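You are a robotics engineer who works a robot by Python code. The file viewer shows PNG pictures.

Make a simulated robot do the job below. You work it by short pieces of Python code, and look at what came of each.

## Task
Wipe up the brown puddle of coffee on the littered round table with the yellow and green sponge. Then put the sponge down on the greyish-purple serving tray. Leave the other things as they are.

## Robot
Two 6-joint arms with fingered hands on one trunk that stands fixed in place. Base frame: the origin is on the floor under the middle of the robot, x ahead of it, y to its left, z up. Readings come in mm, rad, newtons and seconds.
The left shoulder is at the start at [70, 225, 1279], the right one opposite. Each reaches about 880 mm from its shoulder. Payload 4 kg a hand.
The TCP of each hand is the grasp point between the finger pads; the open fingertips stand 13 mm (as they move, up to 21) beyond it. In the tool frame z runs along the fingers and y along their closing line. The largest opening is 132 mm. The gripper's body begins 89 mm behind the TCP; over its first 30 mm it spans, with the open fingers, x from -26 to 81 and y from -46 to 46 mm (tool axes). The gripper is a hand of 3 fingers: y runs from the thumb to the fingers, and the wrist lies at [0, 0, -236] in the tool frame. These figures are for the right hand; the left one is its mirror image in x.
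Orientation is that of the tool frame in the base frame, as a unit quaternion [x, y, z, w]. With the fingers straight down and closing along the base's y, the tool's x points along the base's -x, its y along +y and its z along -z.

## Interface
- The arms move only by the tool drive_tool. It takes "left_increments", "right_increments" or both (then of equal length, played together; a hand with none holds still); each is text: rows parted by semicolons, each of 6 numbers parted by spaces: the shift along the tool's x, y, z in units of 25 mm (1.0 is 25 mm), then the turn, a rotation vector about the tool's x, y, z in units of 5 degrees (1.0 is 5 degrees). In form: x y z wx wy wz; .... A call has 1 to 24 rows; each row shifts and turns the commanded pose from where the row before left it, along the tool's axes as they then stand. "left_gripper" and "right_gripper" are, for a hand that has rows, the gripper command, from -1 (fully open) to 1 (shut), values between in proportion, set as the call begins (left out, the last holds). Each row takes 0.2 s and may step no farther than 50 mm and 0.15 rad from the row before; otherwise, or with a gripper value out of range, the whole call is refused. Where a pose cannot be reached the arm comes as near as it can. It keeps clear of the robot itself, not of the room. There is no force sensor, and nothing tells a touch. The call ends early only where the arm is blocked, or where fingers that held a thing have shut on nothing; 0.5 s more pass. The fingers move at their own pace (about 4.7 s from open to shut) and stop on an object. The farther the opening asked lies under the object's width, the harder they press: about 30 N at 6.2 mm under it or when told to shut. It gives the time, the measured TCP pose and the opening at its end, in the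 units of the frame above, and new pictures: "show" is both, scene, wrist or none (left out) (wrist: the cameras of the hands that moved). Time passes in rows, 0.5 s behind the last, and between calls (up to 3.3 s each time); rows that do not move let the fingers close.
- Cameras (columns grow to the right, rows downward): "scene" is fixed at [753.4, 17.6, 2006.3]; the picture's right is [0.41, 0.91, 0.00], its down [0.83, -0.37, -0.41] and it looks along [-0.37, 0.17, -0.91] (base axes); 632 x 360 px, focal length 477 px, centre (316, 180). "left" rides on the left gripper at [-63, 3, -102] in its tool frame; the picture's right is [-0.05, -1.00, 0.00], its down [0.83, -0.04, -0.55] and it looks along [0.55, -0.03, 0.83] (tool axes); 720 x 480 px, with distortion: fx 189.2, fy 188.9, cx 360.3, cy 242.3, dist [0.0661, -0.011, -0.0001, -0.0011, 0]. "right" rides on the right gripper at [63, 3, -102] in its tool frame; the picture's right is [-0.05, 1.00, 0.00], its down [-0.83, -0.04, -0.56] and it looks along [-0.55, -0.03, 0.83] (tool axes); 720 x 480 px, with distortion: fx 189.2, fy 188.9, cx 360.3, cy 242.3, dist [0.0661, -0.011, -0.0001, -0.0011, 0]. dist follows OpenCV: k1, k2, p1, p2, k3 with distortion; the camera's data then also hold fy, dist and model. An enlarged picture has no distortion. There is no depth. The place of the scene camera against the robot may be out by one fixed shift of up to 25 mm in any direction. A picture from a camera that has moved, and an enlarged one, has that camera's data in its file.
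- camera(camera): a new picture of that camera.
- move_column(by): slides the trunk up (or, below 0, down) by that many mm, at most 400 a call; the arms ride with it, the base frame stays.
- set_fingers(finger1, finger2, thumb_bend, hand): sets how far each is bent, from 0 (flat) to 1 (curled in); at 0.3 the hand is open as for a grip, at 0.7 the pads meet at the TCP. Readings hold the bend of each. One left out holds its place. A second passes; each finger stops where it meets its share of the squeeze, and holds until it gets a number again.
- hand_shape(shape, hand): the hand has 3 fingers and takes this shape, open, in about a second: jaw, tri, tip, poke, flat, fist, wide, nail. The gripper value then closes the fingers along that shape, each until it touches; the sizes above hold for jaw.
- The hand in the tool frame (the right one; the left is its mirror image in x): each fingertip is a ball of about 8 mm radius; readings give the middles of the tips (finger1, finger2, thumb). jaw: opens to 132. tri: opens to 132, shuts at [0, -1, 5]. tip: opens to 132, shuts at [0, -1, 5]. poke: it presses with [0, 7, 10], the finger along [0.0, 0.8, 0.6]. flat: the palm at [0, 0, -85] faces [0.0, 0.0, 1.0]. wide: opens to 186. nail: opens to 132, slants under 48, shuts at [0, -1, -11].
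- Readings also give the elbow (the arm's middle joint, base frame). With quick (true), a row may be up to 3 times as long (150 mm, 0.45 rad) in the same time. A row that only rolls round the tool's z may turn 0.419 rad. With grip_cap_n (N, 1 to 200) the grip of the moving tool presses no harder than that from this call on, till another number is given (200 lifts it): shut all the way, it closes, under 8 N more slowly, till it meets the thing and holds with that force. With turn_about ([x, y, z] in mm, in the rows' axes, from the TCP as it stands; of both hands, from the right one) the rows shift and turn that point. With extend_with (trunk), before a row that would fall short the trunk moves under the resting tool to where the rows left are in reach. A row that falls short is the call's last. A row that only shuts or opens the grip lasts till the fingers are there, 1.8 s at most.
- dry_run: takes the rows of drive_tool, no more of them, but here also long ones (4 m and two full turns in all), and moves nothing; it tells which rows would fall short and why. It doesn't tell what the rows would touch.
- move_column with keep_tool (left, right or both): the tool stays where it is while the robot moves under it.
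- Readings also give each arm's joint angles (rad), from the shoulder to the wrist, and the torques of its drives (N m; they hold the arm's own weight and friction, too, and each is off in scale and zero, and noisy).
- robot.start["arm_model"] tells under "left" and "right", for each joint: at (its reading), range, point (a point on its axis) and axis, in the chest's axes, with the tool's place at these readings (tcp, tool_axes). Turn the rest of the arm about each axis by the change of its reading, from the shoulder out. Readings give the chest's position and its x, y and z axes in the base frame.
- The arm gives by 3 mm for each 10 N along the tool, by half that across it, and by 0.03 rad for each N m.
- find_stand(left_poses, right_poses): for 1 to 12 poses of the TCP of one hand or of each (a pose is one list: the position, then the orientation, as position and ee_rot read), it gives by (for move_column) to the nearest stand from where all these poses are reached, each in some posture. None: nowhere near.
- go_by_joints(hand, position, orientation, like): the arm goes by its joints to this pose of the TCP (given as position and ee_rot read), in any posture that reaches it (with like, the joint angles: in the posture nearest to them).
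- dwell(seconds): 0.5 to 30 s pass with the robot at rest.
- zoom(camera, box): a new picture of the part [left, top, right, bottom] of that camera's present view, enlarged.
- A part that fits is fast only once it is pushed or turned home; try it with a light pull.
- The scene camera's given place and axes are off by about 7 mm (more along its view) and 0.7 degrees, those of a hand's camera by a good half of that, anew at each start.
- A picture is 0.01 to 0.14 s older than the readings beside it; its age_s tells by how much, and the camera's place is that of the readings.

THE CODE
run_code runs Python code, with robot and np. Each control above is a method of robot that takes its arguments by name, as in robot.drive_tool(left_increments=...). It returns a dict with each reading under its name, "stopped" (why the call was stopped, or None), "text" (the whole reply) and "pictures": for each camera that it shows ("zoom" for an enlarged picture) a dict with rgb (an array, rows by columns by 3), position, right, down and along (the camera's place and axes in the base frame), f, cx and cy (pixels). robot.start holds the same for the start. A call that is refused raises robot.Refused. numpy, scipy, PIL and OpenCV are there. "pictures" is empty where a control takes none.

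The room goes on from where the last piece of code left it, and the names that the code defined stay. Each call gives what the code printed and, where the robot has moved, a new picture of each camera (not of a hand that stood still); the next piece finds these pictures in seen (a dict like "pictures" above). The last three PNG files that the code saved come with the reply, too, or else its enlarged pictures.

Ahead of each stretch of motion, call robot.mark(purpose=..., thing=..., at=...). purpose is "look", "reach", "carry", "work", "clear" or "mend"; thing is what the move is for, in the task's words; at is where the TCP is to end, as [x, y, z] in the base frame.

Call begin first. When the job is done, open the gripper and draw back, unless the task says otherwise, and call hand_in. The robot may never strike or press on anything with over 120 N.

Request:
begin()

```text
The code runs in /workdir/runs/start0.
t: 0.0
left_position: [444.2, 466.0, 1471.5]
left_ee_rot: [0.004, 1.0, 0.002, 0.001]
left_finger_gap: 132.0
left_shape: jaw
left_bend: [0.3, 0.3, 0.3]
left_fingertips: [[-12.0, 74.5, 4.7], [11.5, 73.7, 5.6], [-0.2, -75.1, 3.6]]
left_joint angles: [2.962, 0.456, 0.0, 0.887, -0.494, -1.983, 1.255]
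left_joint torques: [11.8, -10.52, -0.27, -4.61, 0.01, 0.08, 0.1]
left_elbow: [151.3, 366.7, 1558.9]
right_position: [548.1, -225.2, 1239.7]
right_ee_rot: [-0.001, 1.0, 0.0, -0.001]
right_finger_gap: 131.7
right_shape: jaw
right_bend: [0.3, 0.3, 0.3]
right_fingertips: [[11.6, 74.6, 4.8], [-12.5, 73.4, 4.9], [0.5, -75.6, 4.4]]
right_joint angles: [2.784, 0.0, 0.0, 1.569, 0.0, -1.196, -1.571]
right_joint torques: [11.69, -1.03, -0.48, -6.34, 0.12, -0.07, -0.11]
right_elbow: [210.1, -223.9, 1568.7]
trunk travel left (down, up): [-812.0, 28.0]
chest position: [25.6, -0.6, 1279.2]
chest axes: [[0.9998, -0.0001, -0.0191], [0.0001, 1.0, -0.0001], [0.0191, 0.0001, 0.9998]]
at 0 s; pictures: scene, right, left
```

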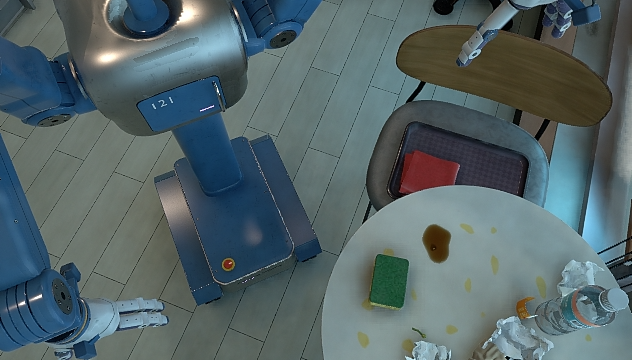

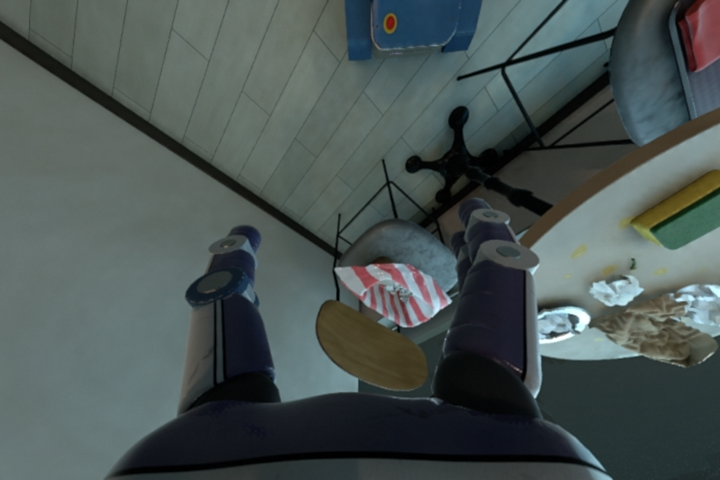

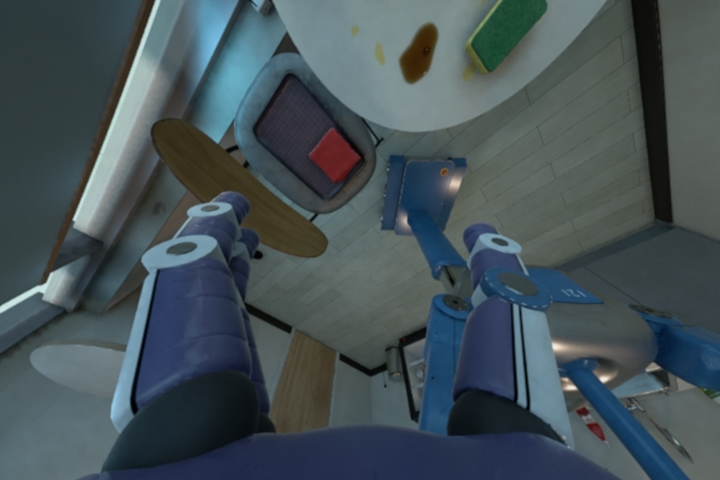

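```python
import numpy as np, cv2
from PIL import Image
print(robot.start.keys())
for k,p in robot.start['pictures'].items():
    print(k,{a:(b if a!='rgb' else b.shape) for a,b in p.items()})
print(robot.start['arm_model'])
z1=robot.zoom(camera='scene',box=[316,180,632,360])
z2=robot.zoom(camera='scene',box=[350,90,580,220])
z3=robot.zoom(camera='scene',box=[350,210,490,320])
```

```text
dict_keys(['stopped', 'text', 't', 'left_position', 'left_ee_rot', 'left_finger_gap', 'left_shape', 'left_bend', 'left_fingertips', 'left_joint angles', 'left_joint torques', 'left_elbow', 'right_position', 'right_ee_rot', 'right_finger_gap', 'right_shape', 'right_bend', 'right_fingertips', 'right_joint angles', 'right_joint torques', 'right_elbow', 'trunk travel left (down, up)', 'chest position', 'chest axes', 'pictures', 'arm_model'])
scene {'position': array([ 753.4,   17.6, 2006.3]), 'right': array([0.4076, 0.9132, 0.    ]), 'down': array([ 0.8329, -0.3718, -0.41  ]), 'along': array([-0.3744,  0.1671, -0.9121]), 'f': 476.9, 'cx': 316.0, 'cy': 180.0, 'age_s': 0.031, 'rgb': (360, 632, 3)}
right {'position': array([ 485.1, -221.7, 1344.2]), 'right': array([ 5.130e-02,  9.987e-01, -8.000e-04]), 'down': array([ 0.8317, -0.0423,  0.5536]), 'along': array([ 0.5529, -0.0291, -0.8328]), 'f': 189.2, 'cx': 360.3, 'cy': 242.3, 'fy': 188.9, 'dist': array([ 0.0661, -0.011 , -0.0001, -0.0011,  0.    ]), 'model': 'radial', 'age_s': 0.031, 'rgb': (480, 720, 3)}
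left {'position': array([ 507.2,  469.1, 1573. ]), 'right': array([ 0.0432, -0.9991, -0.0038]), 'down': array([-0.8305, -0.038 ,  0.5557]), 'along': array([-0.5553, -0.0209, -0.8314]), 'f': 189.2, 'cx': 360.3, 'cy': 242.3, 'fy': 188.9, 'dist': array([ 0.0661, -0.011 , -0.0001, -0.0011,  0.    ]), 'model': 'radial', 'age_s': 0.031, 'rgb': (480, 720, 3)}
{'left': {'at': [2.96113, 0.45501, 0.0, 0.88733, -0.49358, -1.98322, 1.25472], 'range': [[-1.15192, 2.96706], [-0.40143, 2.56563], [0.0, 0.0], [0.03491, 2.51327], [-2.86234, 2.86234], [-2.00713, 2.00713], [-3.00197, 3.00197]], 'point': [[45.6, 154.9, 1.3], [45.6, 224.9, 1.3], [59.6, 267.5, 87.1], [121.8, 366.7, 282.5], [193.4, 405.1, 350.4], [378.3, 465.0, 444.3], [380.4, 465.2, 389.4]], 'axis': [[0.0, -1.0, -0.0001], [-0.987, 0.0, 0.1608], [0.0, 0.0, 0.0], [-0.0707, 0.8983, -0.4337], [-0.8565, -0.2775, -0.4352], [0.3045, -0.9525, 0.0081], [-0.0386, -0.0038, 0.9992]], 'slides': [False, False, False, False, False, False, False], 'tcp': [387.4, 465.9, 208.2], 'tool_axes': [[-0.9992, 0.0066, -0.0386], [0.0064, 1.0, 0.0041], [0.0386, 0.0038, -0.9992]]}, 'right': {'at': [2.7831, -0.00035, 0.0, 1.5694, 0.00052, -1.1959, -1.57132], 'range': [[-1.15192, 2.96706], [-0.40143, 2.56563], [0.0, 0.0], [0.03491, 2.51327], [-2.86234, 2.86234], [-2.00713, 2.00713], [-3.00197, 3.00197]], 'point': [[45.6, -155.1, 1.3], [45.6, -225.1, 1.3], [77.8, -225.0, 92.6], [181.3, -225.0, 295.5], [287.1, -225.0, 290.1], [490.7, -225.0, 218.5], [492.7, -225.0, 163.5]], 'axis': [[0.0, -1.0, -0.0001], [0.9429, 0.0, -0.333], [0.0, 0.0, 0.0], [-0.0001, 1.0, -0.0002], [0.9434, 0.0, -0.3317], [-0.0001, -1.0, -0.0002], [0.0367, 0.0002, -0.9993]], 'slides': [False, False, False, False, False, False, False], 'tcp': [499.4, -224.9, -17.7], 'tool_axes': [[-0.9993,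 -0.0004, -0.0367], [-0.0004, 1.0, 0.0002], [0.0367, 0.0002, -0.9993]]}}
at 0 s; pictures: 002_zoom.png, 003_zoom.png, 004_zoom.png
```

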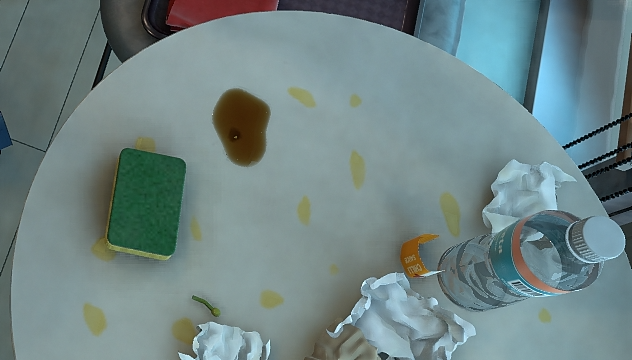

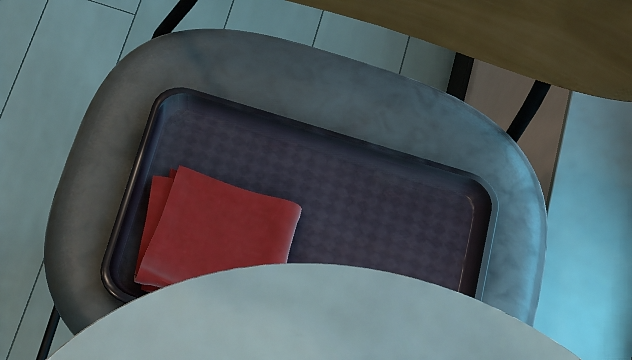

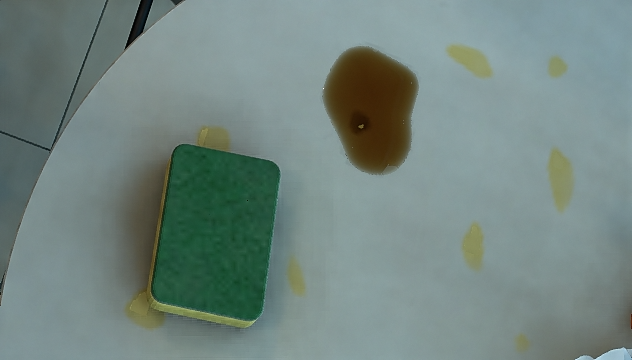

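```python
zl1=robot.zoom(camera='left',box=[380,0,560,120])
zl2=robot.zoom(camera='left',box=[210,50,420,220])
zr1=robot.zoom(camera='right',box=[570,150,720,270])
for z in (z1,z2,z3,zl1,zl2,zr1):
    p=z['pictures']['zoom']; print({a:(b if a!='rgb' else b.shape) for a,b in p.items()})
```

```text
{'position': array([ 753.4,   17.6, 2006.3]), 'right': array([0.4076, 0.9132, 0.    ]), 'down': array([ 0.8329, -0.3718, -0.41  ]), 'along': array([-0.3744,  0.1671, -0.9121]), 'f': 953.8, 'cx': 0.0, 'cy': 0.0, 'age_s': 0.031, 'rgb': (360, 632, 3)}
{'position': array([ 753.4,   17.6, 2006.3]), 'right': array([0.4076, 0.9132, 0.    ]), 'down': array([ 0.8329, -0.3718, -0.41  ]), 'along': array([-0.3744,  0.1671, -0.9121]), 'f': 1310.4, 'cx': -93.4, 'cy': 248.7, 'age_s': 0.031, 'rgb': (360, 632, 3)}
{'position': array([ 753.4,   17.6, 2006.3]), 'right': array([0.4076, 0.9132, 0.    ]), 'down': array([ 0.8329, -0.3718, -0.41  ]), 'along': array([-0.3744,  0.1671, -0.9121]), 'f': 1560.7, 'cx': -24.4, 'cy': -98.2, 'age_s': 0.031, 'rgb': (360, 632, 3)}
{'position': array([ 507.2,  469.1, 1573. ]), 'right': array([ 0.0432, -0.9991, -0.0038]), 'down': array([-0.8305, -0.038 ,  0.5557]), 'along': array([-0.5553, -0.0209, -0.8314]), 'f': 807.3, 'cx': -79.7, 'cy': 968.6, 'age_s': 0.031, 'rgb': (482, 720, 3)}
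{'position': array([ 507.2,  469.1, 1573. ]), 'right': array([ 0.0432, -0.9991, -0.0038]), 'down': array([-0.8305, -0.038 ,  0.5557]), 'along': array([-0.5553, -0.0209, -0.8314]), 'f': 566.5, 'cx': 487.9, 'cy': 546.6, 'age_s': 0.031, 'rgb': (482, 720, 3)}
{'position': array([ 485.1, -221.7, 1344.2]), 'right': array([ 5.130e-02,  9.987e-01, -8.000e-04]), 'down': array([ 0.8317, -0.0423,  0.5536]), 'along': array([ 0.5529, -0.0291, -0.8328]), 'f': 807.2, 'cx': -729.7, 'cy': 370.1, 'age_s': 0.031, 'rgb': (482, 720, 3)}
at 0 s; pictures: 005_zoom.png, 006_zoom.png, 007_zoom.png
```

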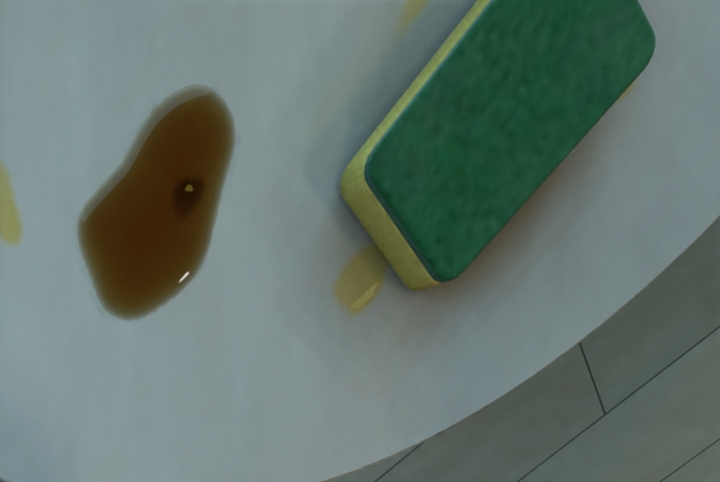

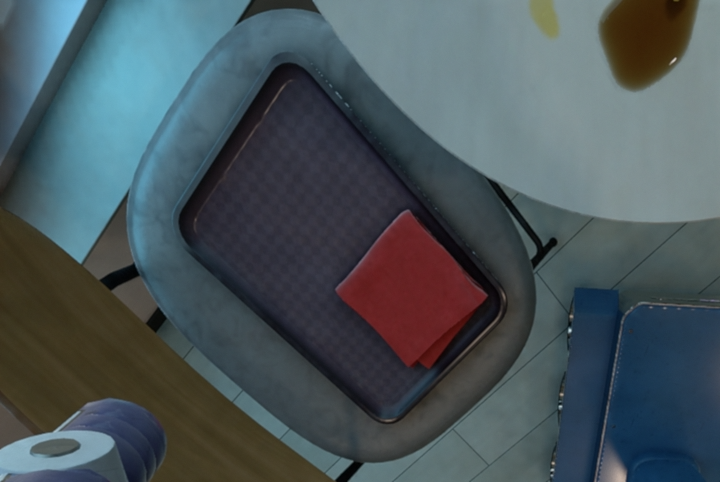

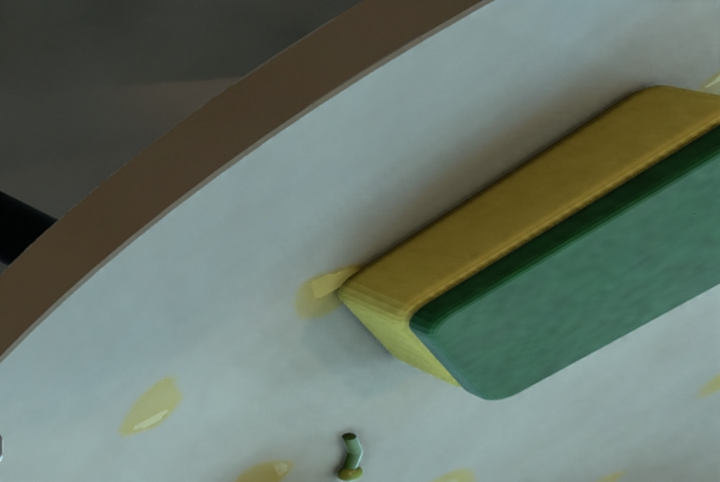

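```python
def P(z): return z['pictures']['zoom']
def ray(p,u,v):
    if 'dist' in p and p.get('dist') is not None:
        K=np.array([[p['f'],0,p['cx']],[0,p['fy'],p['cy']],[0,0,1]])
        x,y=cv2.undistortPoints(np.array([[[u,v]]],float),K,np.array(p['dist']))[0,0]
    else:
        x=(u-p['cx'])/p['f'];y=(v-p['cy'])/p['f']
    d=np.array(p['along'])+x*np.array(p['right'])+y*np.array(p['down'])
    return np.array(p['position'],float),d/np.linalg.norm(d)
def tri(*obs):
    A=np.zeros((3,3));b=np.zeros(3);rs=[ray(*o) for o in obs]
    for o,d in rs:
        M=np.eye(3)-np.outer(d,d);A+=M;b+=M@o
    X=np.linalg.solve(A,b)
    return X.round(1),[round(float(np.linalg.norm(np.cross(X-o,d))),1) for o,d in rs]
def onz(p,u,v,z):
    o,d=ray(p,u,v);return (o+d*(z-o[2])/d[2]).round(1)
def proj(p,X):
    d=np.array(X,float)-p['position'];c=np.array([d@p['right'],d@p['down'],d@p['along']])
    if p.get('dist') is not None:
        K=np.array([[p['f'],0,p['cx']],[0,p['fy'],p['cy']],[0,0,1]])
        return cv2.projectPoints(c[None],np.zeros(3),np.zeros(3),K,np.array(p['dist']))[0][0,0]
    return np.array([p['cx']+p['f']*c[0]/c[2],p['cy']+p['f']*c[1]/c[2]])
print('A',tri((P(z3),174,142),(P(zl1),447,289)))
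print('B',tri((P(z3),283,163),(P(zl1),358,170)))
print('D',tri((P(z3),148,300),(P(zl1),663,42),(P(zr1),422,331)))
print('D',tri((P(zl1),663,42),(P(zr1),422,331)))
print('C',tri((P(z3),261,324),(P(zr1),490,408)))
print('stainA',tri((P(z3),213,138),(P(zl1),360,280)))
print('stainD',tri((P(z3),143,310),(P(zr1),322,292)))
print('stain',tri((P(z1),94,318),(P(zr1),150,405)))
print('stem',tri((P(z1),215,312),(P(zr1),350,473)))
print('spot',tri((P(z3),361,126),(P(zl1),189,188)))
print('stain2',tri((P(z3),470,60),(P(zl2),543,10)))
print('napkin',tri((P(z2),301,207),(P(zl2),336,290)),tri((P(z2),180,166),(P(zl2),408,366)),tri((P(z2),135,279),(P(zl2),487,296)))
print('tray',tri((P(z2),168,90),(P(zl2),390,424)),tri((P(z2),492,183),(P(zl2),174,222)),tri((P(z2),103,283),(P(zl2),508,305)))
```

```text
A (array([ 570.8,  230.4, 1088.5]), [0.4, 0.4])
B (array([ 608.7,  284.6, 1087.2]), [0.3, 0.3])
D (array([ 650. ,  175.7, 1097. ]), [3.4, 3.2, 3.0])
D (array([ 650.8,  178.6, 1097.1]), [2.1, 2.1])
C (array([ 687.3,  224.5, 1100.2]), [0.1, 0.1])
stainA (array([ 574.5,  260.3, 1062.6]), [1.8, 1.8])
stainD (array([ 650.5,  171.2, 1071.3]), [0.6, 0.6])
stain (array([ 703.1,  136.3, 1070.2]), [0.2, 0.2])
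stem (array([ 744.4,  242. , 1072.2]), [0.0, 0.0])
spot (array([ 604.3,  349.4, 1058.7]), [1.5, 1.5])
stain2 (array([ 595. ,  436.5, 1055.5]), [2.4, 2.4])
napkin (array([348.8, 683.4, 689.9]), [3.1, 3.1]) (array([245.6, 584.9, 687.4]), [1.0, 1.0]) (array([354.2, 466.5, 705.7]), [1.8, 1.8])
tray (array([154.3, 616.7, 695.9]), [0.4, 0.4]) (array([427.8, 861.8, 748. ]), [7.5, 7.5]) (array([341.8, 435.5, 697.2]), [1.9, 1.9])
at 0 s; pictures: none, as the robot has not moved
```

```python
from scipy.spatial.transform import Rotation as R
S=robot.start
def tipsW(r,h):
    Rm=R.from_quat(r[h+'_ee_rot']);return np.array(r[h+'_position'])+Rm.apply(np.array(r[h+'_fingertips']))
za=robot.zoom(camera='scene',box=[440,0,580,80])
zb=robot.zoom(camera='scene',box=[90,285,196,345])
def draw(p,pts,name,rad=None):
    im=np.ascontiguousarray(p['rgb']).copy()
    for X in pts:
        u=proj(p,X); d=(np.array(X)-p['position'])@p['along']
        cv2.circle(im,(int(round(u[0])),int(round(u[1]))),int(p['f']*rad/d) if rad else 2,(255,0,0),1)
    Image.fromarray(im).save(name)
draw(P(za),tipsW(S,'left'),'a.png',8);draw(P(zb),tipsW(S,'right'),'b.png',8)
zr2=robot.zoom(camera='right',box=[480,0,720,380])
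Image.fromarray(P(zr2)['rgb']).save('c.png')
```

```text
at 0 s; pictures: a.png, b.png, c.png
```

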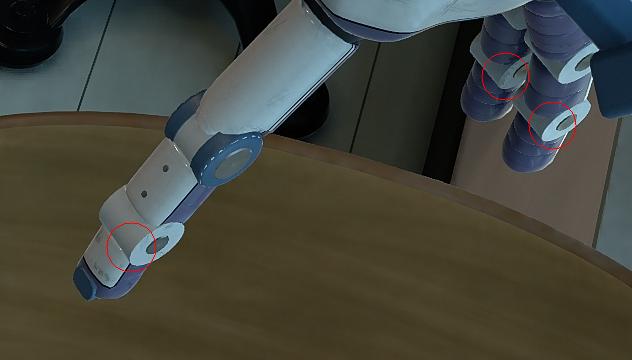

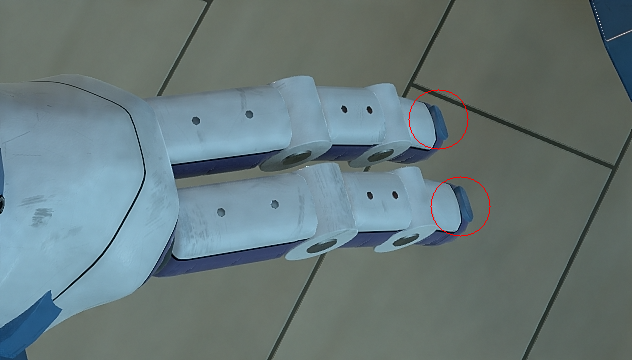

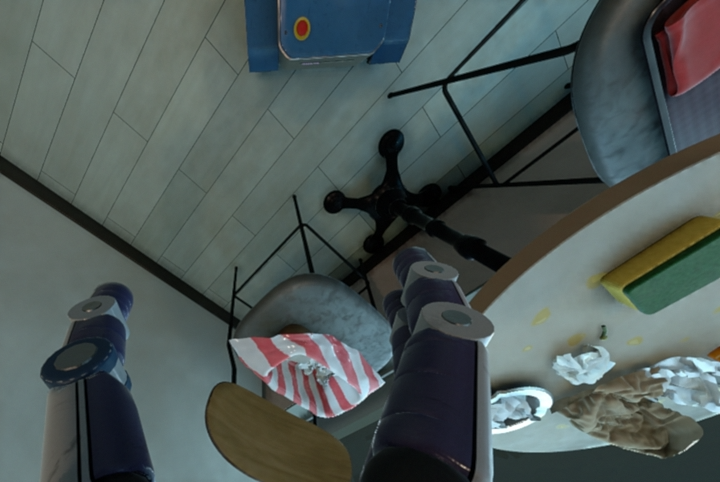

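```python
zr3=robot.zoom(camera='right',box=[600,0,720,130])
zl3=robot.zoom(camera='left',box=[270,0,450,120])
zs4=robot.zoom(camera='scene',box=[180,220,340,310])
```

```text
at 0 s; pictures: 011_zoom.png, 012_zoom.png, 013_zoom.png
```

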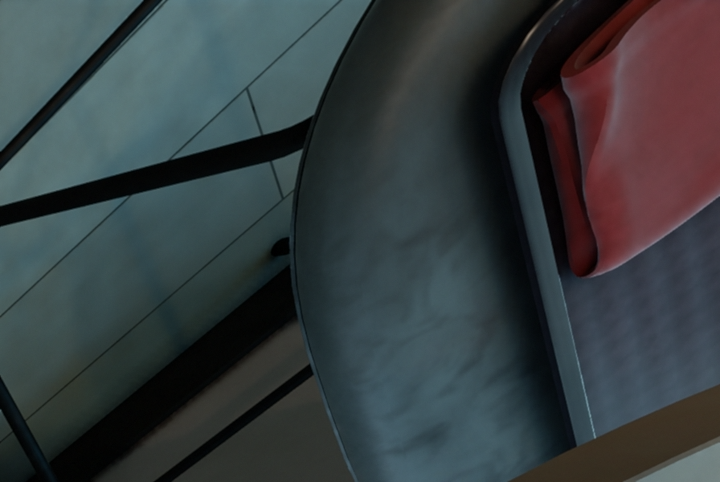

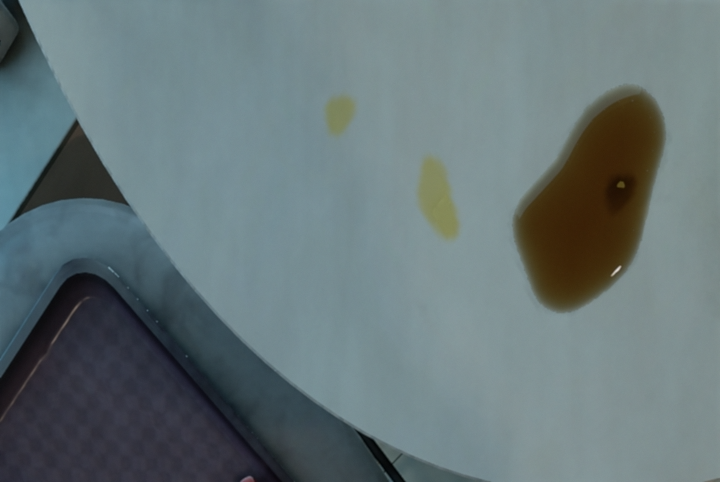

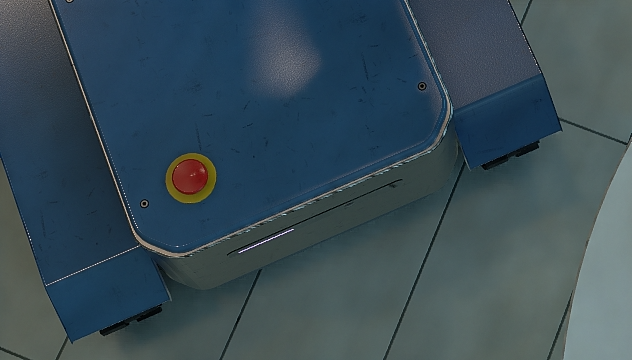

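```python
zl4=robot.zoom(camera='left',box=[370,130,490,210])
zr4=robot.zoom(camera='right',box=[335,0,495,100])
zr5=robot.zoom(camera='right',box=[520,210,720,380])
```

```text
at 0 s; pictures: 014_zoom.png, 015_zoom.png, 016_zoom.png
```

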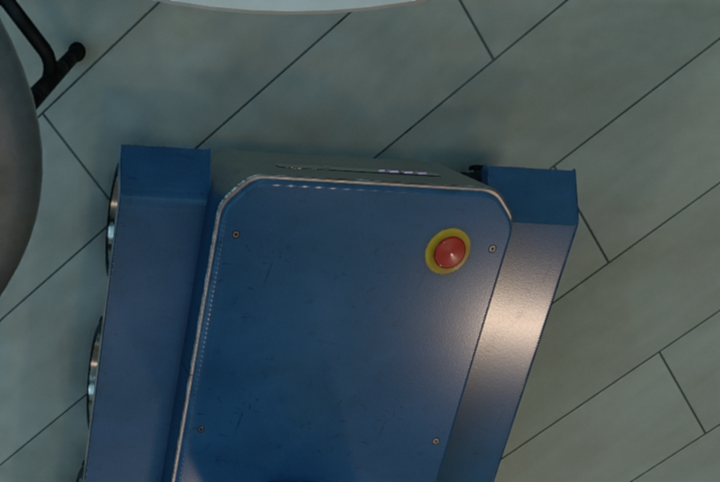

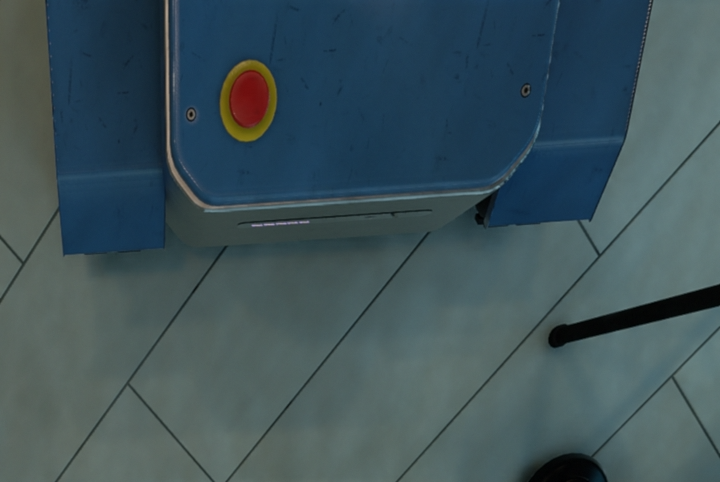

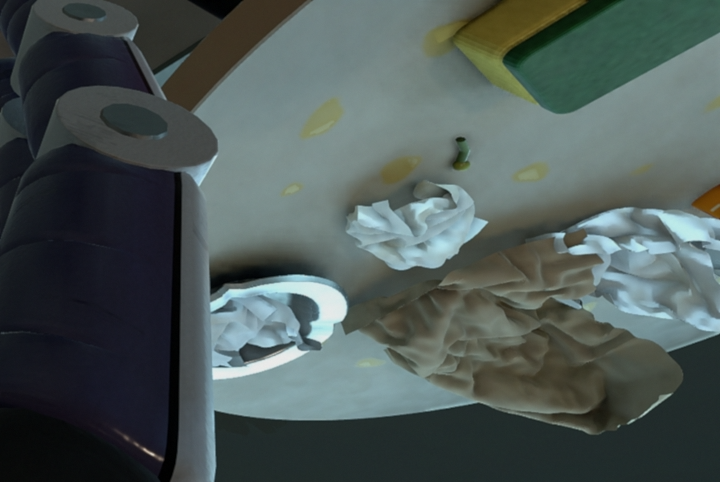

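```python
from scipy.optimize import least_squares
# each obs: (camera name, picture, u, v, sigma px)
def corr(p,c):
    # c: 6 params in camera axes (shift mm, rot rad)
    B=np.array([p['right'],p['down'],p['along']]).T
    U,_,Vt=np.linalg.svd(B);B=U@Vt
    B2=B@R.from_rotvec(c[3:]).as_matrix()
    q=dict(p);q['position']=np.array(p['position'])+B@c[:3];q['right'],q['down'],q['along']=B2.T
    return q
tl=tipsW(S,'left');tr_=tipsW(S,'right')
known=[(tl[2],('s',P(za),106,273,4)),(tl[0],('s',P(za),527,147,3)),(tl[1],('s',P(za),486,98,3)),
       (tr_[0],('s',P(zb),417,130,5)),(tr_[1],('s',P(zb),442,215,5))]
for X,o in known: print(proj(o[1],X),o[2:4])
feats={
 'screwR':(None,[('s',P(zs4),144.5,203.5,1),('l',P(zl4),492,248.5,1),('r',P(zr4),191,114.5,1)]),
 'screwL':(None,[('s',P(zs4),422,86.5,1),('l',P(zl4),236,234,1),('r',P(zr4),526,90,1)]),
 'fl1':(0,[('s',P(zs4),628,145,2),('l',P(zl4),43,114,2),('r',P(zr4),599,255,1.5)]),
 'fl2':(0,[('l',P(zl4),493,59,1.5),('r',P(zr4),128,383,1.5)]),
 'fl3':(0,[('l',P(zl4),609,262,1.5),('r',P(zr4),23,263,1.5)]),
 'stA':('T',[('s',P(z3),470,60.5,2),('l',P(zl3),438,197,3)]),
 'stB':('T',[('s',P(z3),557,66,1.5),('l',P(zl3),340,114,2)]),
 'stC':('T',[('s',P(z1),94.5,319,1.5),('r',P(zr5),322,119,2)]),
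 'stD':('T',[('s',P(z1),271,299,1.5),('r',P(zr5),531,172,2)]),
 'stE':('T',[('s',P(z1),334,269,1.5),('r',P(zr5),642,169,2)]),
 'stF':('T',[('s',P(z1),185,331,2),('r',P(zr5),401,170,3)]),
 'stem':(None,[('s',P(z1),194,297,1.5),('r',P(zr5),460,140,2)]),
}
def fit(feats,known):
    names=list(feats)
    X0=[tri(*[(o[1],o[2],o[3]) for o in feats[n][1]])[0] for n in names]
    x0=np.r_[np.zeros(18),1065,np.ravel(X0)]
    ci={'s':0,'l':6,'r':12}
    def res(x):
        r=[]
        r+=list(x[0:3]/14)+list(x[3:6]/np.radians(.5))
        for k in (6,12): r+=list(x[k:k+3]/3)+list(x[k+3:k+6]/np.radians(.35))
        for X,o in known:
            r+=list((proj(corr(o[1],x[ci[o[0]]:ci[o[0]]+6]),X)-o[2:4])/o[4])
        for i,n in enumerate(names):
            X=x[19+3*i:22+3*i];z,obs=feats[n]
            if z=='T': r.append((X[2]-x[18])/.3)
            elif z is not None: r.append((X[2]-z)/2)
            for o in obs: r+=list((proj(corr(o[1],x[ci[o[0]]:ci[o[0]]+6]),X)-o[2:4])/o[4])
        return np.array(r)
    s=least_squares(res,x0,x_scale='jac')
    cov=np.linalg.inv(s.jac.T@s.jac)
    x=s.x
    print('cost',s.cost,'n',len(s.fun)-len(x),'table',x[18],np.sqrt(cov[18,18]))
    C={k:x[i:i+6] for k,i in ci.items()}
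    for k in C: print(k,C[k][:3].round(1),np.degrees(C[k][3:]).round(2))
    for i,n in enumerate(names): print(n,x[19+3*i:22+3*i].round(1))
    print(np.abs(s.fun).max())
    return C,x[18]
C,ZT=fit(feats,known)
def cs(z): return corr(P(z),C['s'])
def cl(z): return corr(P(z),C['l'])
def cr(z): return corr(P(z),C['r'])
print('A',tri((cs(z3),174,142),(cl(zl1),447,289)))
print('B',tri((cs(z3),283,163),(cl(zl1),358,170)))
print('D',tri((cs(z3),148,300),(cl(zl1),663,42),(cr(zr1),422,331)))
print('C',tri((cs(z3),261,324),(cr(zr1),490,408)))
print('napkin',tri((cs(z2),301,207),(cl(zl2),336,290)),tri((cs(z2),180,166),(cl(zl2),408,366),(cr(zr3),660,0)),tri((cs(z2),135,279),(cl(zl2),487,296),(cr(zr3),563,75)))
print(tri((cl(zl2),408,210),(cr(zr3),590,275)))
print('tray',tri((cs(z2),168,90),(cl(zl2),390,424)),tri((cs(z2),492,183),(cl(zl2),174,222)),tri((cs(z2),103,283),(cl(zl2),508,305)))
```

```text
[131.11873559 246.64015644] (106, 273)
[551.60316258 124.85258939] (527, 147)
[505.36667445  76.0690707 ] (486, 98)
[437.8644051  119.13739913] (417, 130)
[460.17633719 206.3780284 ] (442, 215)
cost 1295.9925971896055 n 36 table 1066.5775657837064 2.790598446364064
s [-9.9 -1.3 -4.1] [ 0.12  1.08 -0.2 ]
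l [10.5  4.5  2. ] [ 0.36 -0.45 -2.37]
r [10.9 -3.7 -3.7] [ 0.19 -0.62  0.87]
screwR [ 220.8 -125.9  231.8]
screwL [224.4 160.  239. ]
fl1 [303.7 356.8  -5.8]
fl2 [ 388.1 -173.5   -8.2]
fl3 [ 243.3 -322.9   12.8]
stA [ 595.8  444.1 1066.5]
stB [ 620.8  492.9 1066.5]
stC [ 706.6  146.9 1066.7]
stD [ 760.6  306.4 1066.6]
stE [ 762.5  376.  1066.6]
stF [ 751.5  219.1 1066.6]
stem [ 728.4  239.8 1068.7]
32.94115407360331
A (array([ 573.6,  239.8, 1091.7]), [1.4, 1.4])
B (array([ 610.6,  294. , 1090.2]), [0.2, 0.2])
D (array([ 653. ,  185.8, 1095.7]), [5.1, 4.2, 3.0])
C (array([ 690. ,  233.2, 1099.9]), [0.8, 0.8])
napkin (array([350.6, 694. , 708.5]), [4.0, 4.0]) (array([273.8, 593.5, 682. ]), [29.3, 32.1, 60.0]) (array([364. , 477.2, 727.1]), [2.2, 4.7, 6.9])
(array([460.5, 589. , 709. ]), [7.6, 7.6])
tray (array([176.3, 611.9, 752.9]), [5.1, 5.1]) (array([416.9, 902.8, 716.7]), [1.4, 1.4]) (array([348.5, 447.2, 717.5]), [0.4, 0.4])
at 0 s; pictures: none, as the robot has not moved
```

```python
for n in ('fl1','fl2','fl3'):
    print(n,[onz(o[1],o[2],o[3],0) for o in feats[n][1]])
for n in feats: print(n,tri(*[(o[1],o[2],o[3]) for o in feats[n][1]]))
```

```text
fl1 [array([298.3, 329. ,   0. ]), array([293. , 342.7,   0. ]), array([302.7, 330.8,   0. ])]
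fl2 [array([ 376.5, -192. ,    0. ]), array([ 389.3, -202.1,    0. ])]
fl3 [array([ 149.2, -416.7,    0. ]), array([ 276.1, -315.7,    0. ])]
screwR (array([ 219.2, -146.1,  243.8]), [4.0, 6.0, 7.1])
screwL (array([221.4, 138.4, 247.3]), [5.2, 5.1, 6.0])
fl1 (array([294.1, 338. , -23.2]), [5.4, 5.2, 5.9])
fl2 (array([ 381.2, -201.6,  -22.7]), [6.5, 6.5])
fl3 (array([ 256.4, -292.5,  226.7]), [54.9, 54.9])
stA (array([ 595.6,  435.8, 1057. ]), [2.6, 2.6])
stB (array([ 621.5,  483.8, 1059. ]), [2.6, 2.6])
stC (array([ 704. ,  136.4, 1070.9]), [0.0, 0.0])
stD (array([ 755.8,  296.8, 1068.9]), [0.2, 0.2])
stE (array([ 756.6,  365.9, 1069. ]), [0.3, 0.3])
stF (array([ 747.8,  208.5, 1071.1]), [0.0, 0.0])
stem (array([ 724.8,  230.7, 1070.5]), [0.4, 0.4])
at 0 s; pictures: none, as the robot has not moved
```

```python
feats.pop('fl3')
C,ZT=fit(feats,known)
print('A',tri((cs(z3),174,142),(cl(zl1),447,289)))
print('B',tri((cs(z3),283,163),(cl(zl1),358,170)))
print('D',tri((cs(z3),148,300),(cl(zl1),663,42),(cr(zr1),422,331)))
print('C',tri((cs(z3),261,324),(cr(zr1),490,408)))
print('napkin',tri((cs(z2),301,207),(cl(zl2),336,290)),tri((cs(z2),180,166),(cl(zl2),408,366)),tri((cs(z2),135,279),(cl(zl2),487,296),(cr(zr3),563,75)))
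print(tri((cl(zl2),408,210),(cr(zr3),590,275)))
print('tray',tri((cs(z2),168,90),(cl(zl2),390,424)),tri((cs(z2),492,183),(cl(zl2),174,222)),tri((cs(z2),103,283),(cl(zl2),508,305)))
def ortho(p,z,x0,x1,y0,y1,s=1.0):
    # rows: x from x1 (top) to x0 ; cols: y from y1 (left) to y0
    xs=np.arange(x1,x0,-1/s);ys=np.arange(y1,y0,-1/s)
    X,Y=np.meshgrid(xs,ys,indexing='ij')
    d=np.stack([X,Y,np.full_like(X,z)],-1)-np.array(p['position'])
    a=d@np.array(p['right']);b=d@np.array(p['down']);c=d@np.array(p['along'])
    x=a/c;y=b/c
    if p.get('dist') is not None:
        k1,k2,p1,p2,k3=p['dist'];r2=x*x+y*y;f=1+k1*r2+k2*r2**2
        xd=x*f+2*p1*x*y+p2*(r2+2*x*x);yd=y*f+p1*(r2+2*y*y)+2*p2*x*y
        u=p['cx']+p['f']*xd;v=p['cy']+p['fy']*yd;u[r2>6]=-10
    else: u=p['cx']+p['f']*x;v=p['cy']+p['f']*y
    u[c<=0]=-10
    return cv2.remap(p['rgb'],u.astype(np.float32),v.astype(np.float32),cv2.INTER_LINEAR)
def grid(im,x0,x1,y0,y1,s,step=50):
    im=np.ascontiguousarray(im).copy()
    for x in range(int(np.ceil(x0/step)*step),x1+1,step):
        r=int((x1-x)*s);im[min(r,im.shape[0]-1),::3]=(255,255,255);cv2.putText(im,str(x),(0,r-2),0,.35,(255,255,0))
    for y in range(int(np.ceil(y0/step)*step),y1+1,step):
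        c=int((y1-y)*s);im[::3,min(c,im.shape[1]-1)]=(255,255,255);cv2.putText(im,str(y),(c+2,10),0,.35,(255,255,0))
    return im
bb=(450,850,100,650)
Image.fromarray(grid(ortho(cs(z1),ZT,*bb,1.8),*bb,1.8)).save('a.png')
bb=(100,700,380,1000)
Image.fromarray(grid(ortho(cl(zl2),735,*bb,1.3),*bb,1.3)).save('b.png')
Image.fromarray(grid(ortho(cs(z2),735,*bb,1.3),*bb,1.3)).save('c.png')
```

```text
cost 6.356263629391813 n 34 table 1070.9834575020084 2.7574007337232613
s [ 3.8 -4.3 -4.5] [ 0.02  0.14 -0.18]
l [-0.9  1.2  1.5] [ 0.17  0.35 -0.34]
r [ 1.  -0.5 -4. ] [0.08 0.22 0.08]
screwR [ 225.6 -139.2  264.3]
screwL [226.  141.8 266.3]
fl1 [297.4 339.8  -0. ]
fl2 [ 3.850e+02 -1.952e+02 -1.000e-01]
stA [ 595.1  438.6 1071. ]
stB [ 620.4  486.3 1071. ]
stC [ 704.1  144.5 1071. ]
stD [ 755.9  305.4 1071. ]
stE [ 756.5  375.2 1071. ]
stF [ 748.3  217.7 1071. ]
stem [ 724.9  239.5 1071.2]
1.4356323117745262
A (array([ 571.5,  236.4, 1098.9]), [0.1, 0.1])
B (array([ 608.6,  290. , 1097.8]), [0.8, 0.8])
D (array([ 649.6,  181.4, 1101. ]), [1.5, 1.2, 0.9])
C (array([ 687. ,  233. , 1101.5]), [0.3, 0.3])
napkin (array([358.1, 671.4, 734.6]), [0.7, 0.7]) (array([259.6, 576.5, 731.9]), [0.4, 0.4]) (array([360.6, 465.8, 733. ]), [1.6, 1.1, 0.7])
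(array([456.7, 572.7, 720.9]), [0.7, 0.7])
tray (array([174.3, 604.7, 745.6]), [0.0, 0.0]) (array([432.1, 845.7, 785.8]), [2.6, 2.6]) (array([349.6, 435.2, 729.3]), [1.3, 1.3])
at 0 s; pictures: a.png, b.png, c.png
```

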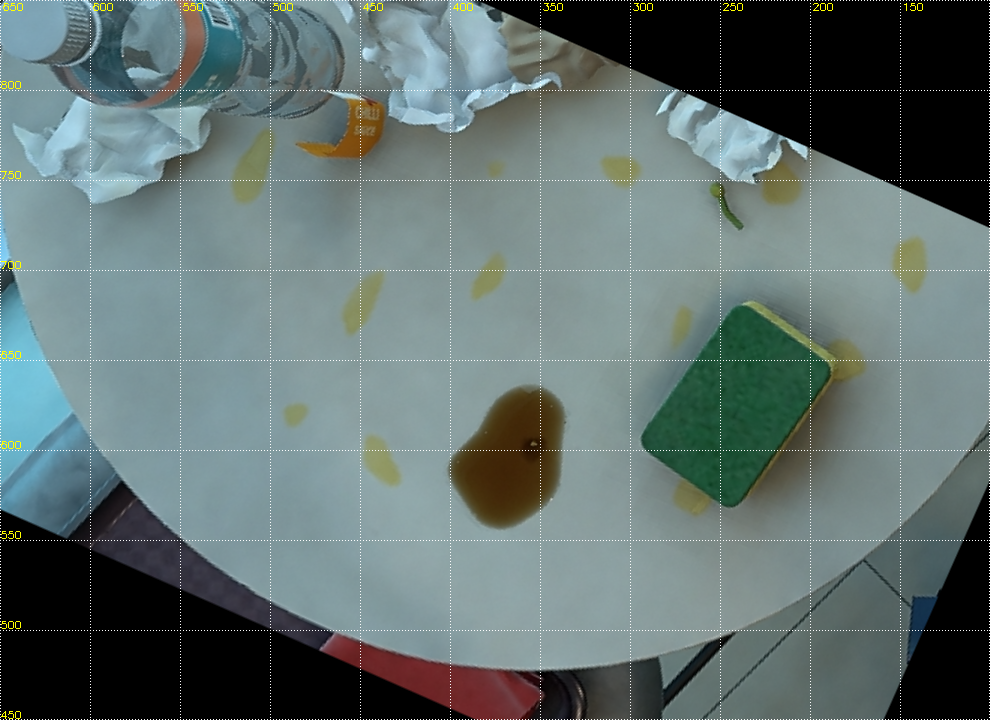

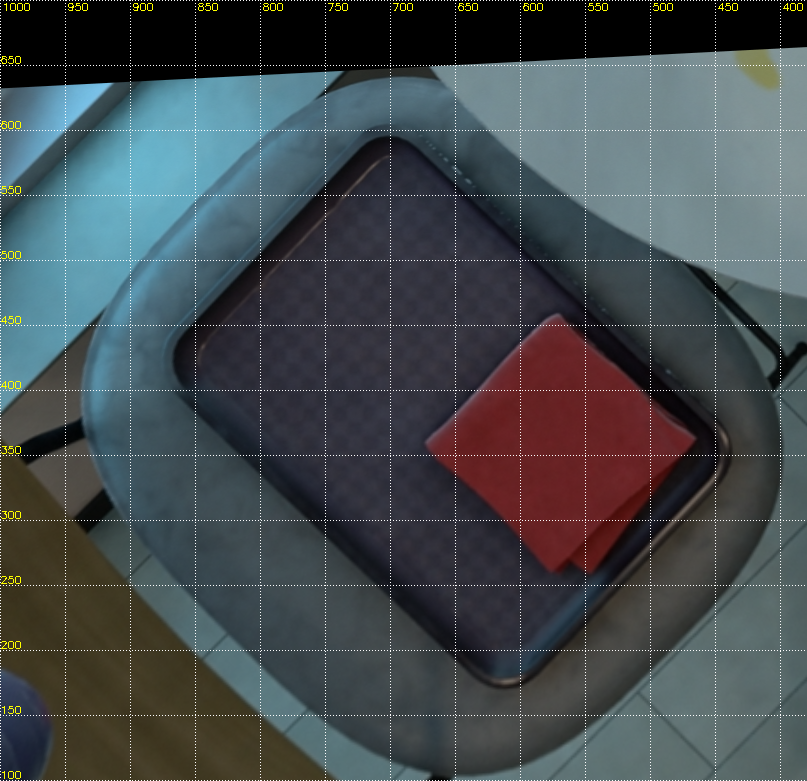

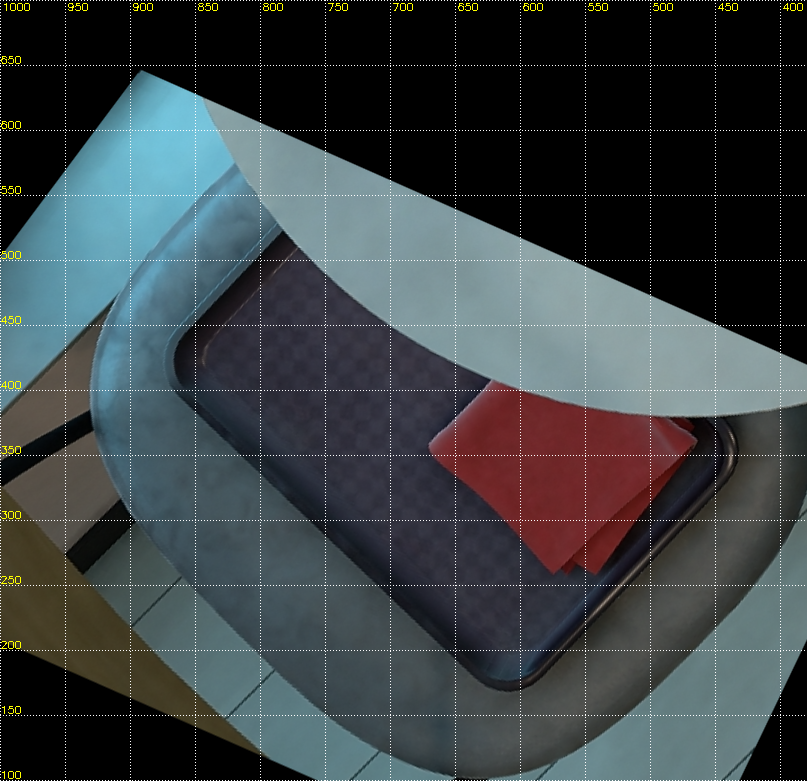

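```python
R0=R.from_quat([0,1,0,0])
def yawR(a): return R.from_euler('z',a,degrees=True)*R0
def rows_from(p0,r0,poses):
    out=[];p=np.array(p0,float);r=r0
    for q,s in poses:
        d=r.inv().apply(np.array(q)-p)/25;w=np.degrees((r.inv()*s).as_rotvec())/5
        out.append(' '.join('%.4f'%v for v in np.r_[d,w]));p=np.array(q,float);r=s
    return '; '.join(out)
def bez(ctrl,n,ease=True):
    ctrl=np.array(ctrl,float);t=np.linspace(0,1,400);k=len(ctrl)-1
    from math import comb
    pts=sum(comb(k,i)*((1-t)**(k-i)*t**i)[:,None]*ctrl[i] for i in range(k+1))
    s=np.r_[0,np.cumsum(np.linalg.norm(np.diff(pts,axis=0),axis=1))]
    v=np.minimum(1,np.minimum(np.arange(1,n+1),np.arange(n,0,-1))/3.) if ease else np.ones(n)
    u=np.cumsum(v)/v.sum()
    return np.stack([np.interp(u*s[-1],s,pts[:,j]) for j in range(3)],1),u
def slerp(a,b,u): return a*R.from_rotvec((a.inv()*b).as_rotvec()*u)
def show(r):
    for k in ('t','stopped','left_position','left_ee_rot','left_finger_gap','left_bend','left_fingertips','left_joint angles','left_joint torques','left_elbow','chest position'): print(k,r.get(k))
print('backrest',tri((corr(S['pictures']['scene'],C['s']),396,60),(corr(S['pictures']['left'],C['l']),328,246)),tri((corr(S['pictures']['scene'],C['s']),612,103),(corr(S['pictures']['left'],C['l']),152,128)))
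bb=(550,720,150,320)
Image.fromarray(grid(ortho(cs(z3),1100,*bb,4),*bb,4,10)).save('a.png')
poses=[[629,235,1099,*yawR(-35).as_quat()],[596,367,1097,*yawR(-35).as_quat()],[630,420,1097,*yawR(-35).as_quat()]]
print(robot.find_stand(left_poses=poses)['text'])
print(robot.find_stand(left_poses=[[422,717,740,*yawR(-44).as_quat()]])['text'])
print(robot.find_stand(left_poses=poses+[[422,717,740,*yawR(-44).as_quat()]])['text'])
p0=np.array(S['left_position']);r0=R.from_quat(S['left_ee_rot'])
pts,u=bez([p0,[600,270,1340],[629,235,1260],[629,235,1165]],13)
path=[(q,slerp(r0,yawR(-35.5),min(1,a*1.15))) for q,a in zip(pts,u)]
rows=rows_from(p0,r0,path);print(rows)
print(robot.dry_run(left_increments=rows)['text'])
```

```text
backrest (array([ 58.3, 580.3, 929.7]), [3.8, 3.8]) (array([ 431.8, 1021.1,  954.8]), [0.8, 0.8])
by: 0.0
by: -300.0
by: None
-0.3017 -0.3750 0.2534 0.0018 0.0003 0.2442; -0.6163 -0.7331 0.5157 0.0036 0.0006 0.4885; -0.9613 -1.0485 0.7992 0.0054 0.0008 0.7327; -1.0113 -0.9694 0.8365 0.0054 0.0008 0.7327; -1.0496 -0.8834 0.8832 0.0054 0.0008 0.7327; -1.0718 -0.7895 0.9432 0.0054 0.0008 0.7327; -1.0706 -0.6862 1.0219 0.0054 0.0008 0.7327; -1.0323 -0.5704 1.1265 0.0054 0.0008 0.7327; -0.9330 -0.4383 1.2629 0.0054 0.0008 0.7327; -0.7389 -0.2891 1.4226 0.0054 0.0008 0.7327; -0.4435 -0.1398 1.5604 0.0030 0.0005 0.4141; -0.1168 -0.0316 1.0803 0.0000 0.0000 0.0000; -0.0128 -0.0034 0.5437 0.0000 0.0000 0.0000
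every row is in reach
left fingertips at the last pose, as now bent (base frame): [[681.0, 289.0, 1160.0], [661.0, 303.0, 1160.0], [585.0, 174.0, 1160.0]]
at 0 s; pictures: scene, a.png
```

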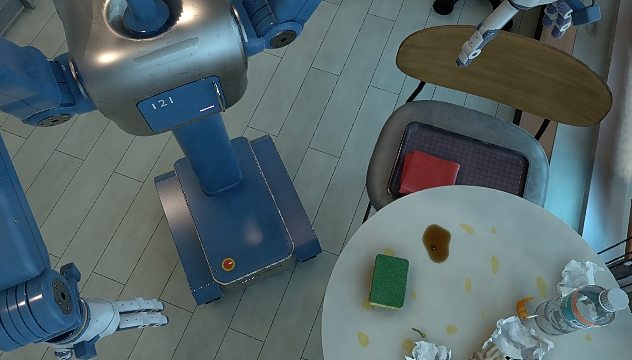

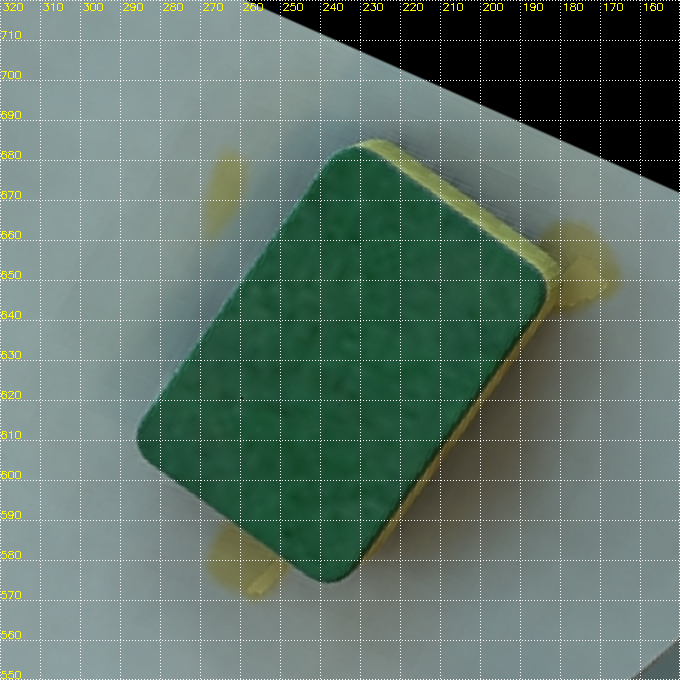

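```python
YAW=-36
pts,u=bez([p0,[600,270,1340],[629,234.5,1260],[629,234.5,1155]],13)
path=[(q,slerp(r0,yawR(YAW),min(1,a*1.15))) for q,a in zip(pts,u)]
robot.mark(purpose='reach',thing='yellow and green sponge',at=[629,234.5,1099])
r1=robot.drive_tool(left_increments=rows_from(p0,r0,path),left_gripper=-0.4)
cmd=path[-1]
show(r1)
```

```text
t 3.7
stopped None
left_position [628.6, 234.7, 1153.8]
left_ee_rot [0.308, 0.951, 0.001, 0.0]
left_finger_gap 90.1
left_bend [0.42, 0.42, 0.43]
left_fingertips [[-11.4, 54.3, 5.1], [12.2, 53.4, 4.7], [0.6, -55.8, 3.7]]
left_joint angles [2.442, 0.021, 0.0, 1.297, -0.021, -1.126, 0.939]
left_joint torques [22.3, 0.54, -0.38, -5.81, -0.02, 0.01, 0.09]
left_elbow [303.7, 233.5, 1506.7]
chest position [25.8, -0.6, 1279.2]
at 4 s; pictures: scene, left
```

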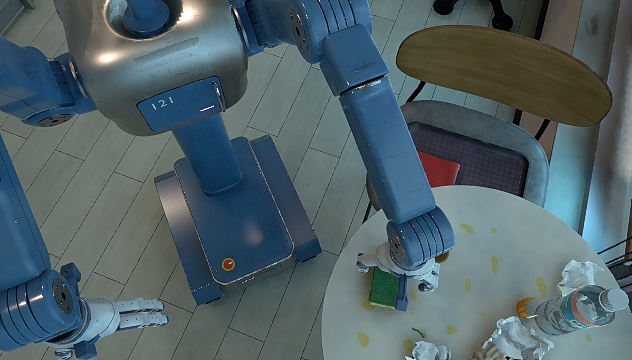

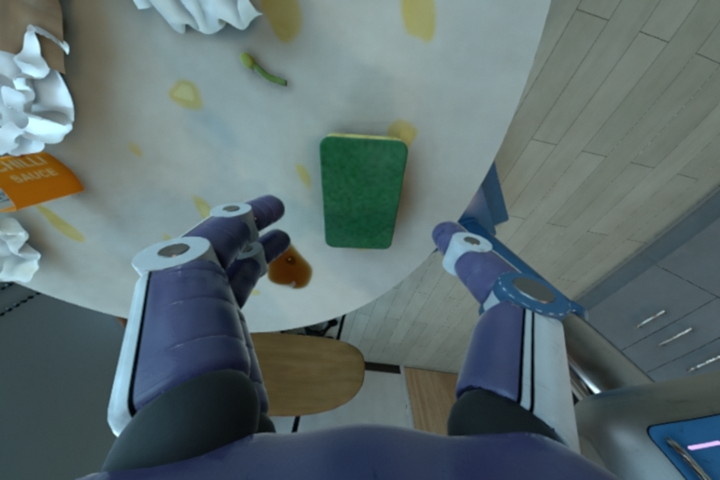

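```python
L1=seen['left'];print({a:(b if a!='rgb' else b.shape) for a,b in L1.items()})
zl5=robot.zoom(camera='left',box=[270,110,470,260])
zl6=robot.zoom(camera='left',box=[110,0,450,200])
bb=(550,720,150,320)
Image.fromarray(grid(ortho(cl(zl5),1100,*bb,4),*bb,4,10)).save('a.png')
Image.fromarray(P(zl5)['rgb']).save('b.png');Image.fromarray(P(zl6)['rgb']).save('c.png')
```

```text
{'position': array([ 681.8,  199.7, 1255.4]), 'right': array([-0.5443, -0.8389, -0.0033]), 'down': array([-0.698 ,  0.4506,  0.5566]), 'along': array([-0.4654,  0.3052, -0.8308]), 'f': 189.2, 'cx': 360.3, 'cy': 242.3, 'fy': 188.9, 'dist': array([ 0.0661, -0.011 , -0.0001, -0.0011,  0.    ]), 'model': 'radial', 'age_s': 0.043, 'rgb': (480, 720, 3)}
at 4 s; pictures: a.png, b.png, c.png
```

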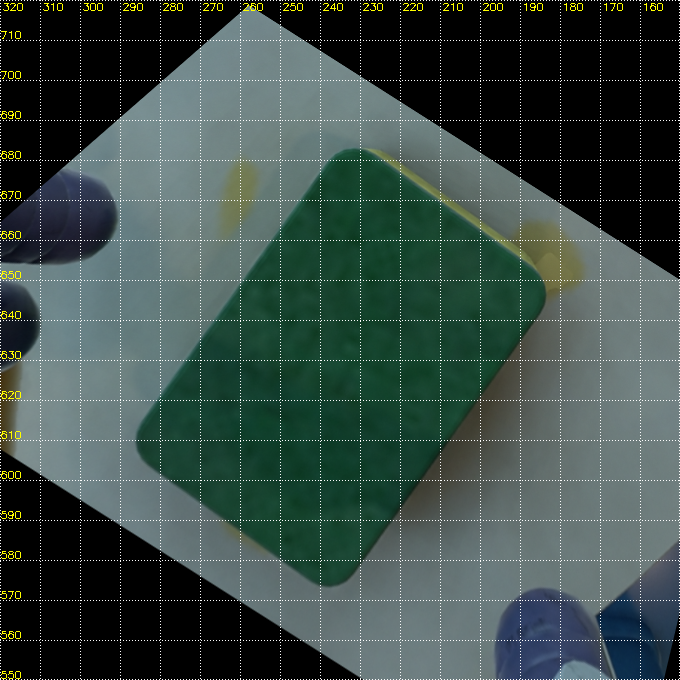

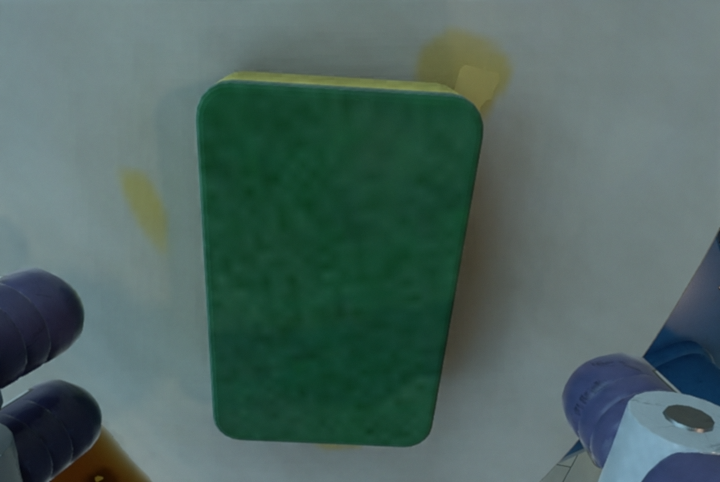

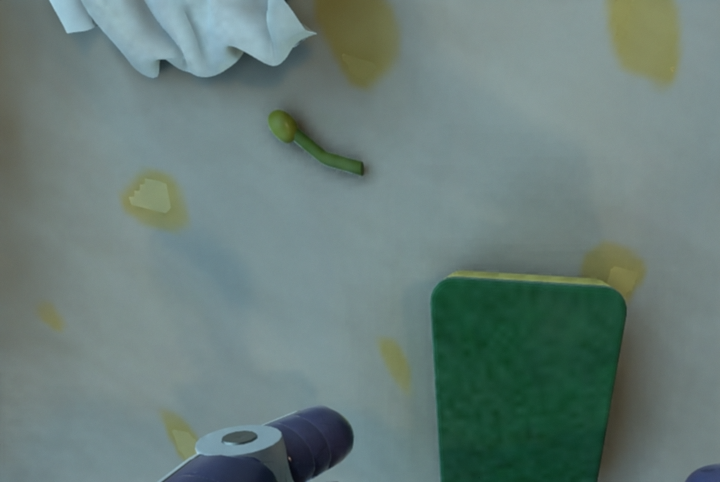

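```python
feats['stD'][1].append(('l',P(zl6),155,200,2))
feats['stE'][1].append(('l',P(zl6),51,317,2))
feats['stem'][1].append(('l',P(zl6),363,168,2))
feats['stG']=('T',[('s',P(z3),296,277,2),('l',P(zl6),395,365,2)])
C,ZT=fit(feats,known)
```

```text
cost 7.5305252543403824 n 42 table 1070.7945472519493 2.0066953918866424
s [ 3.9 -4.7 -4.5] [-0.01  0.13 -0.17]
l [-1.7  0.8  2.2] [ 0.18  0.4  -0.32]
r [ 0.9 -0.6 -4. ] [0.07 0.21 0.09]
screwR [ 225.9 -139.6  264.3]
screwL [226.3 141.5 266.2]
fl1 [297.8 339.3   0. ]
fl2 [ 3.853e+02 -1.956e+02 -1.000e-01]
stA [ 595.   438.8 1070.8]
stB [ 620.3  486.5 1070.8]
stC [ 704.2  144.4 1070.8]
stD [ 756.5  305.3 1070.8]
stE [ 756.8  375.3 1070.8]
stF [ 748.4  217.6 1070.8]
stem [ 724.1  238.2 1071.5]
stG [ 669.4  272.5 1070.8]
1.3877344134439795
at 4 s; pictures: none, as the robot has not moved
```

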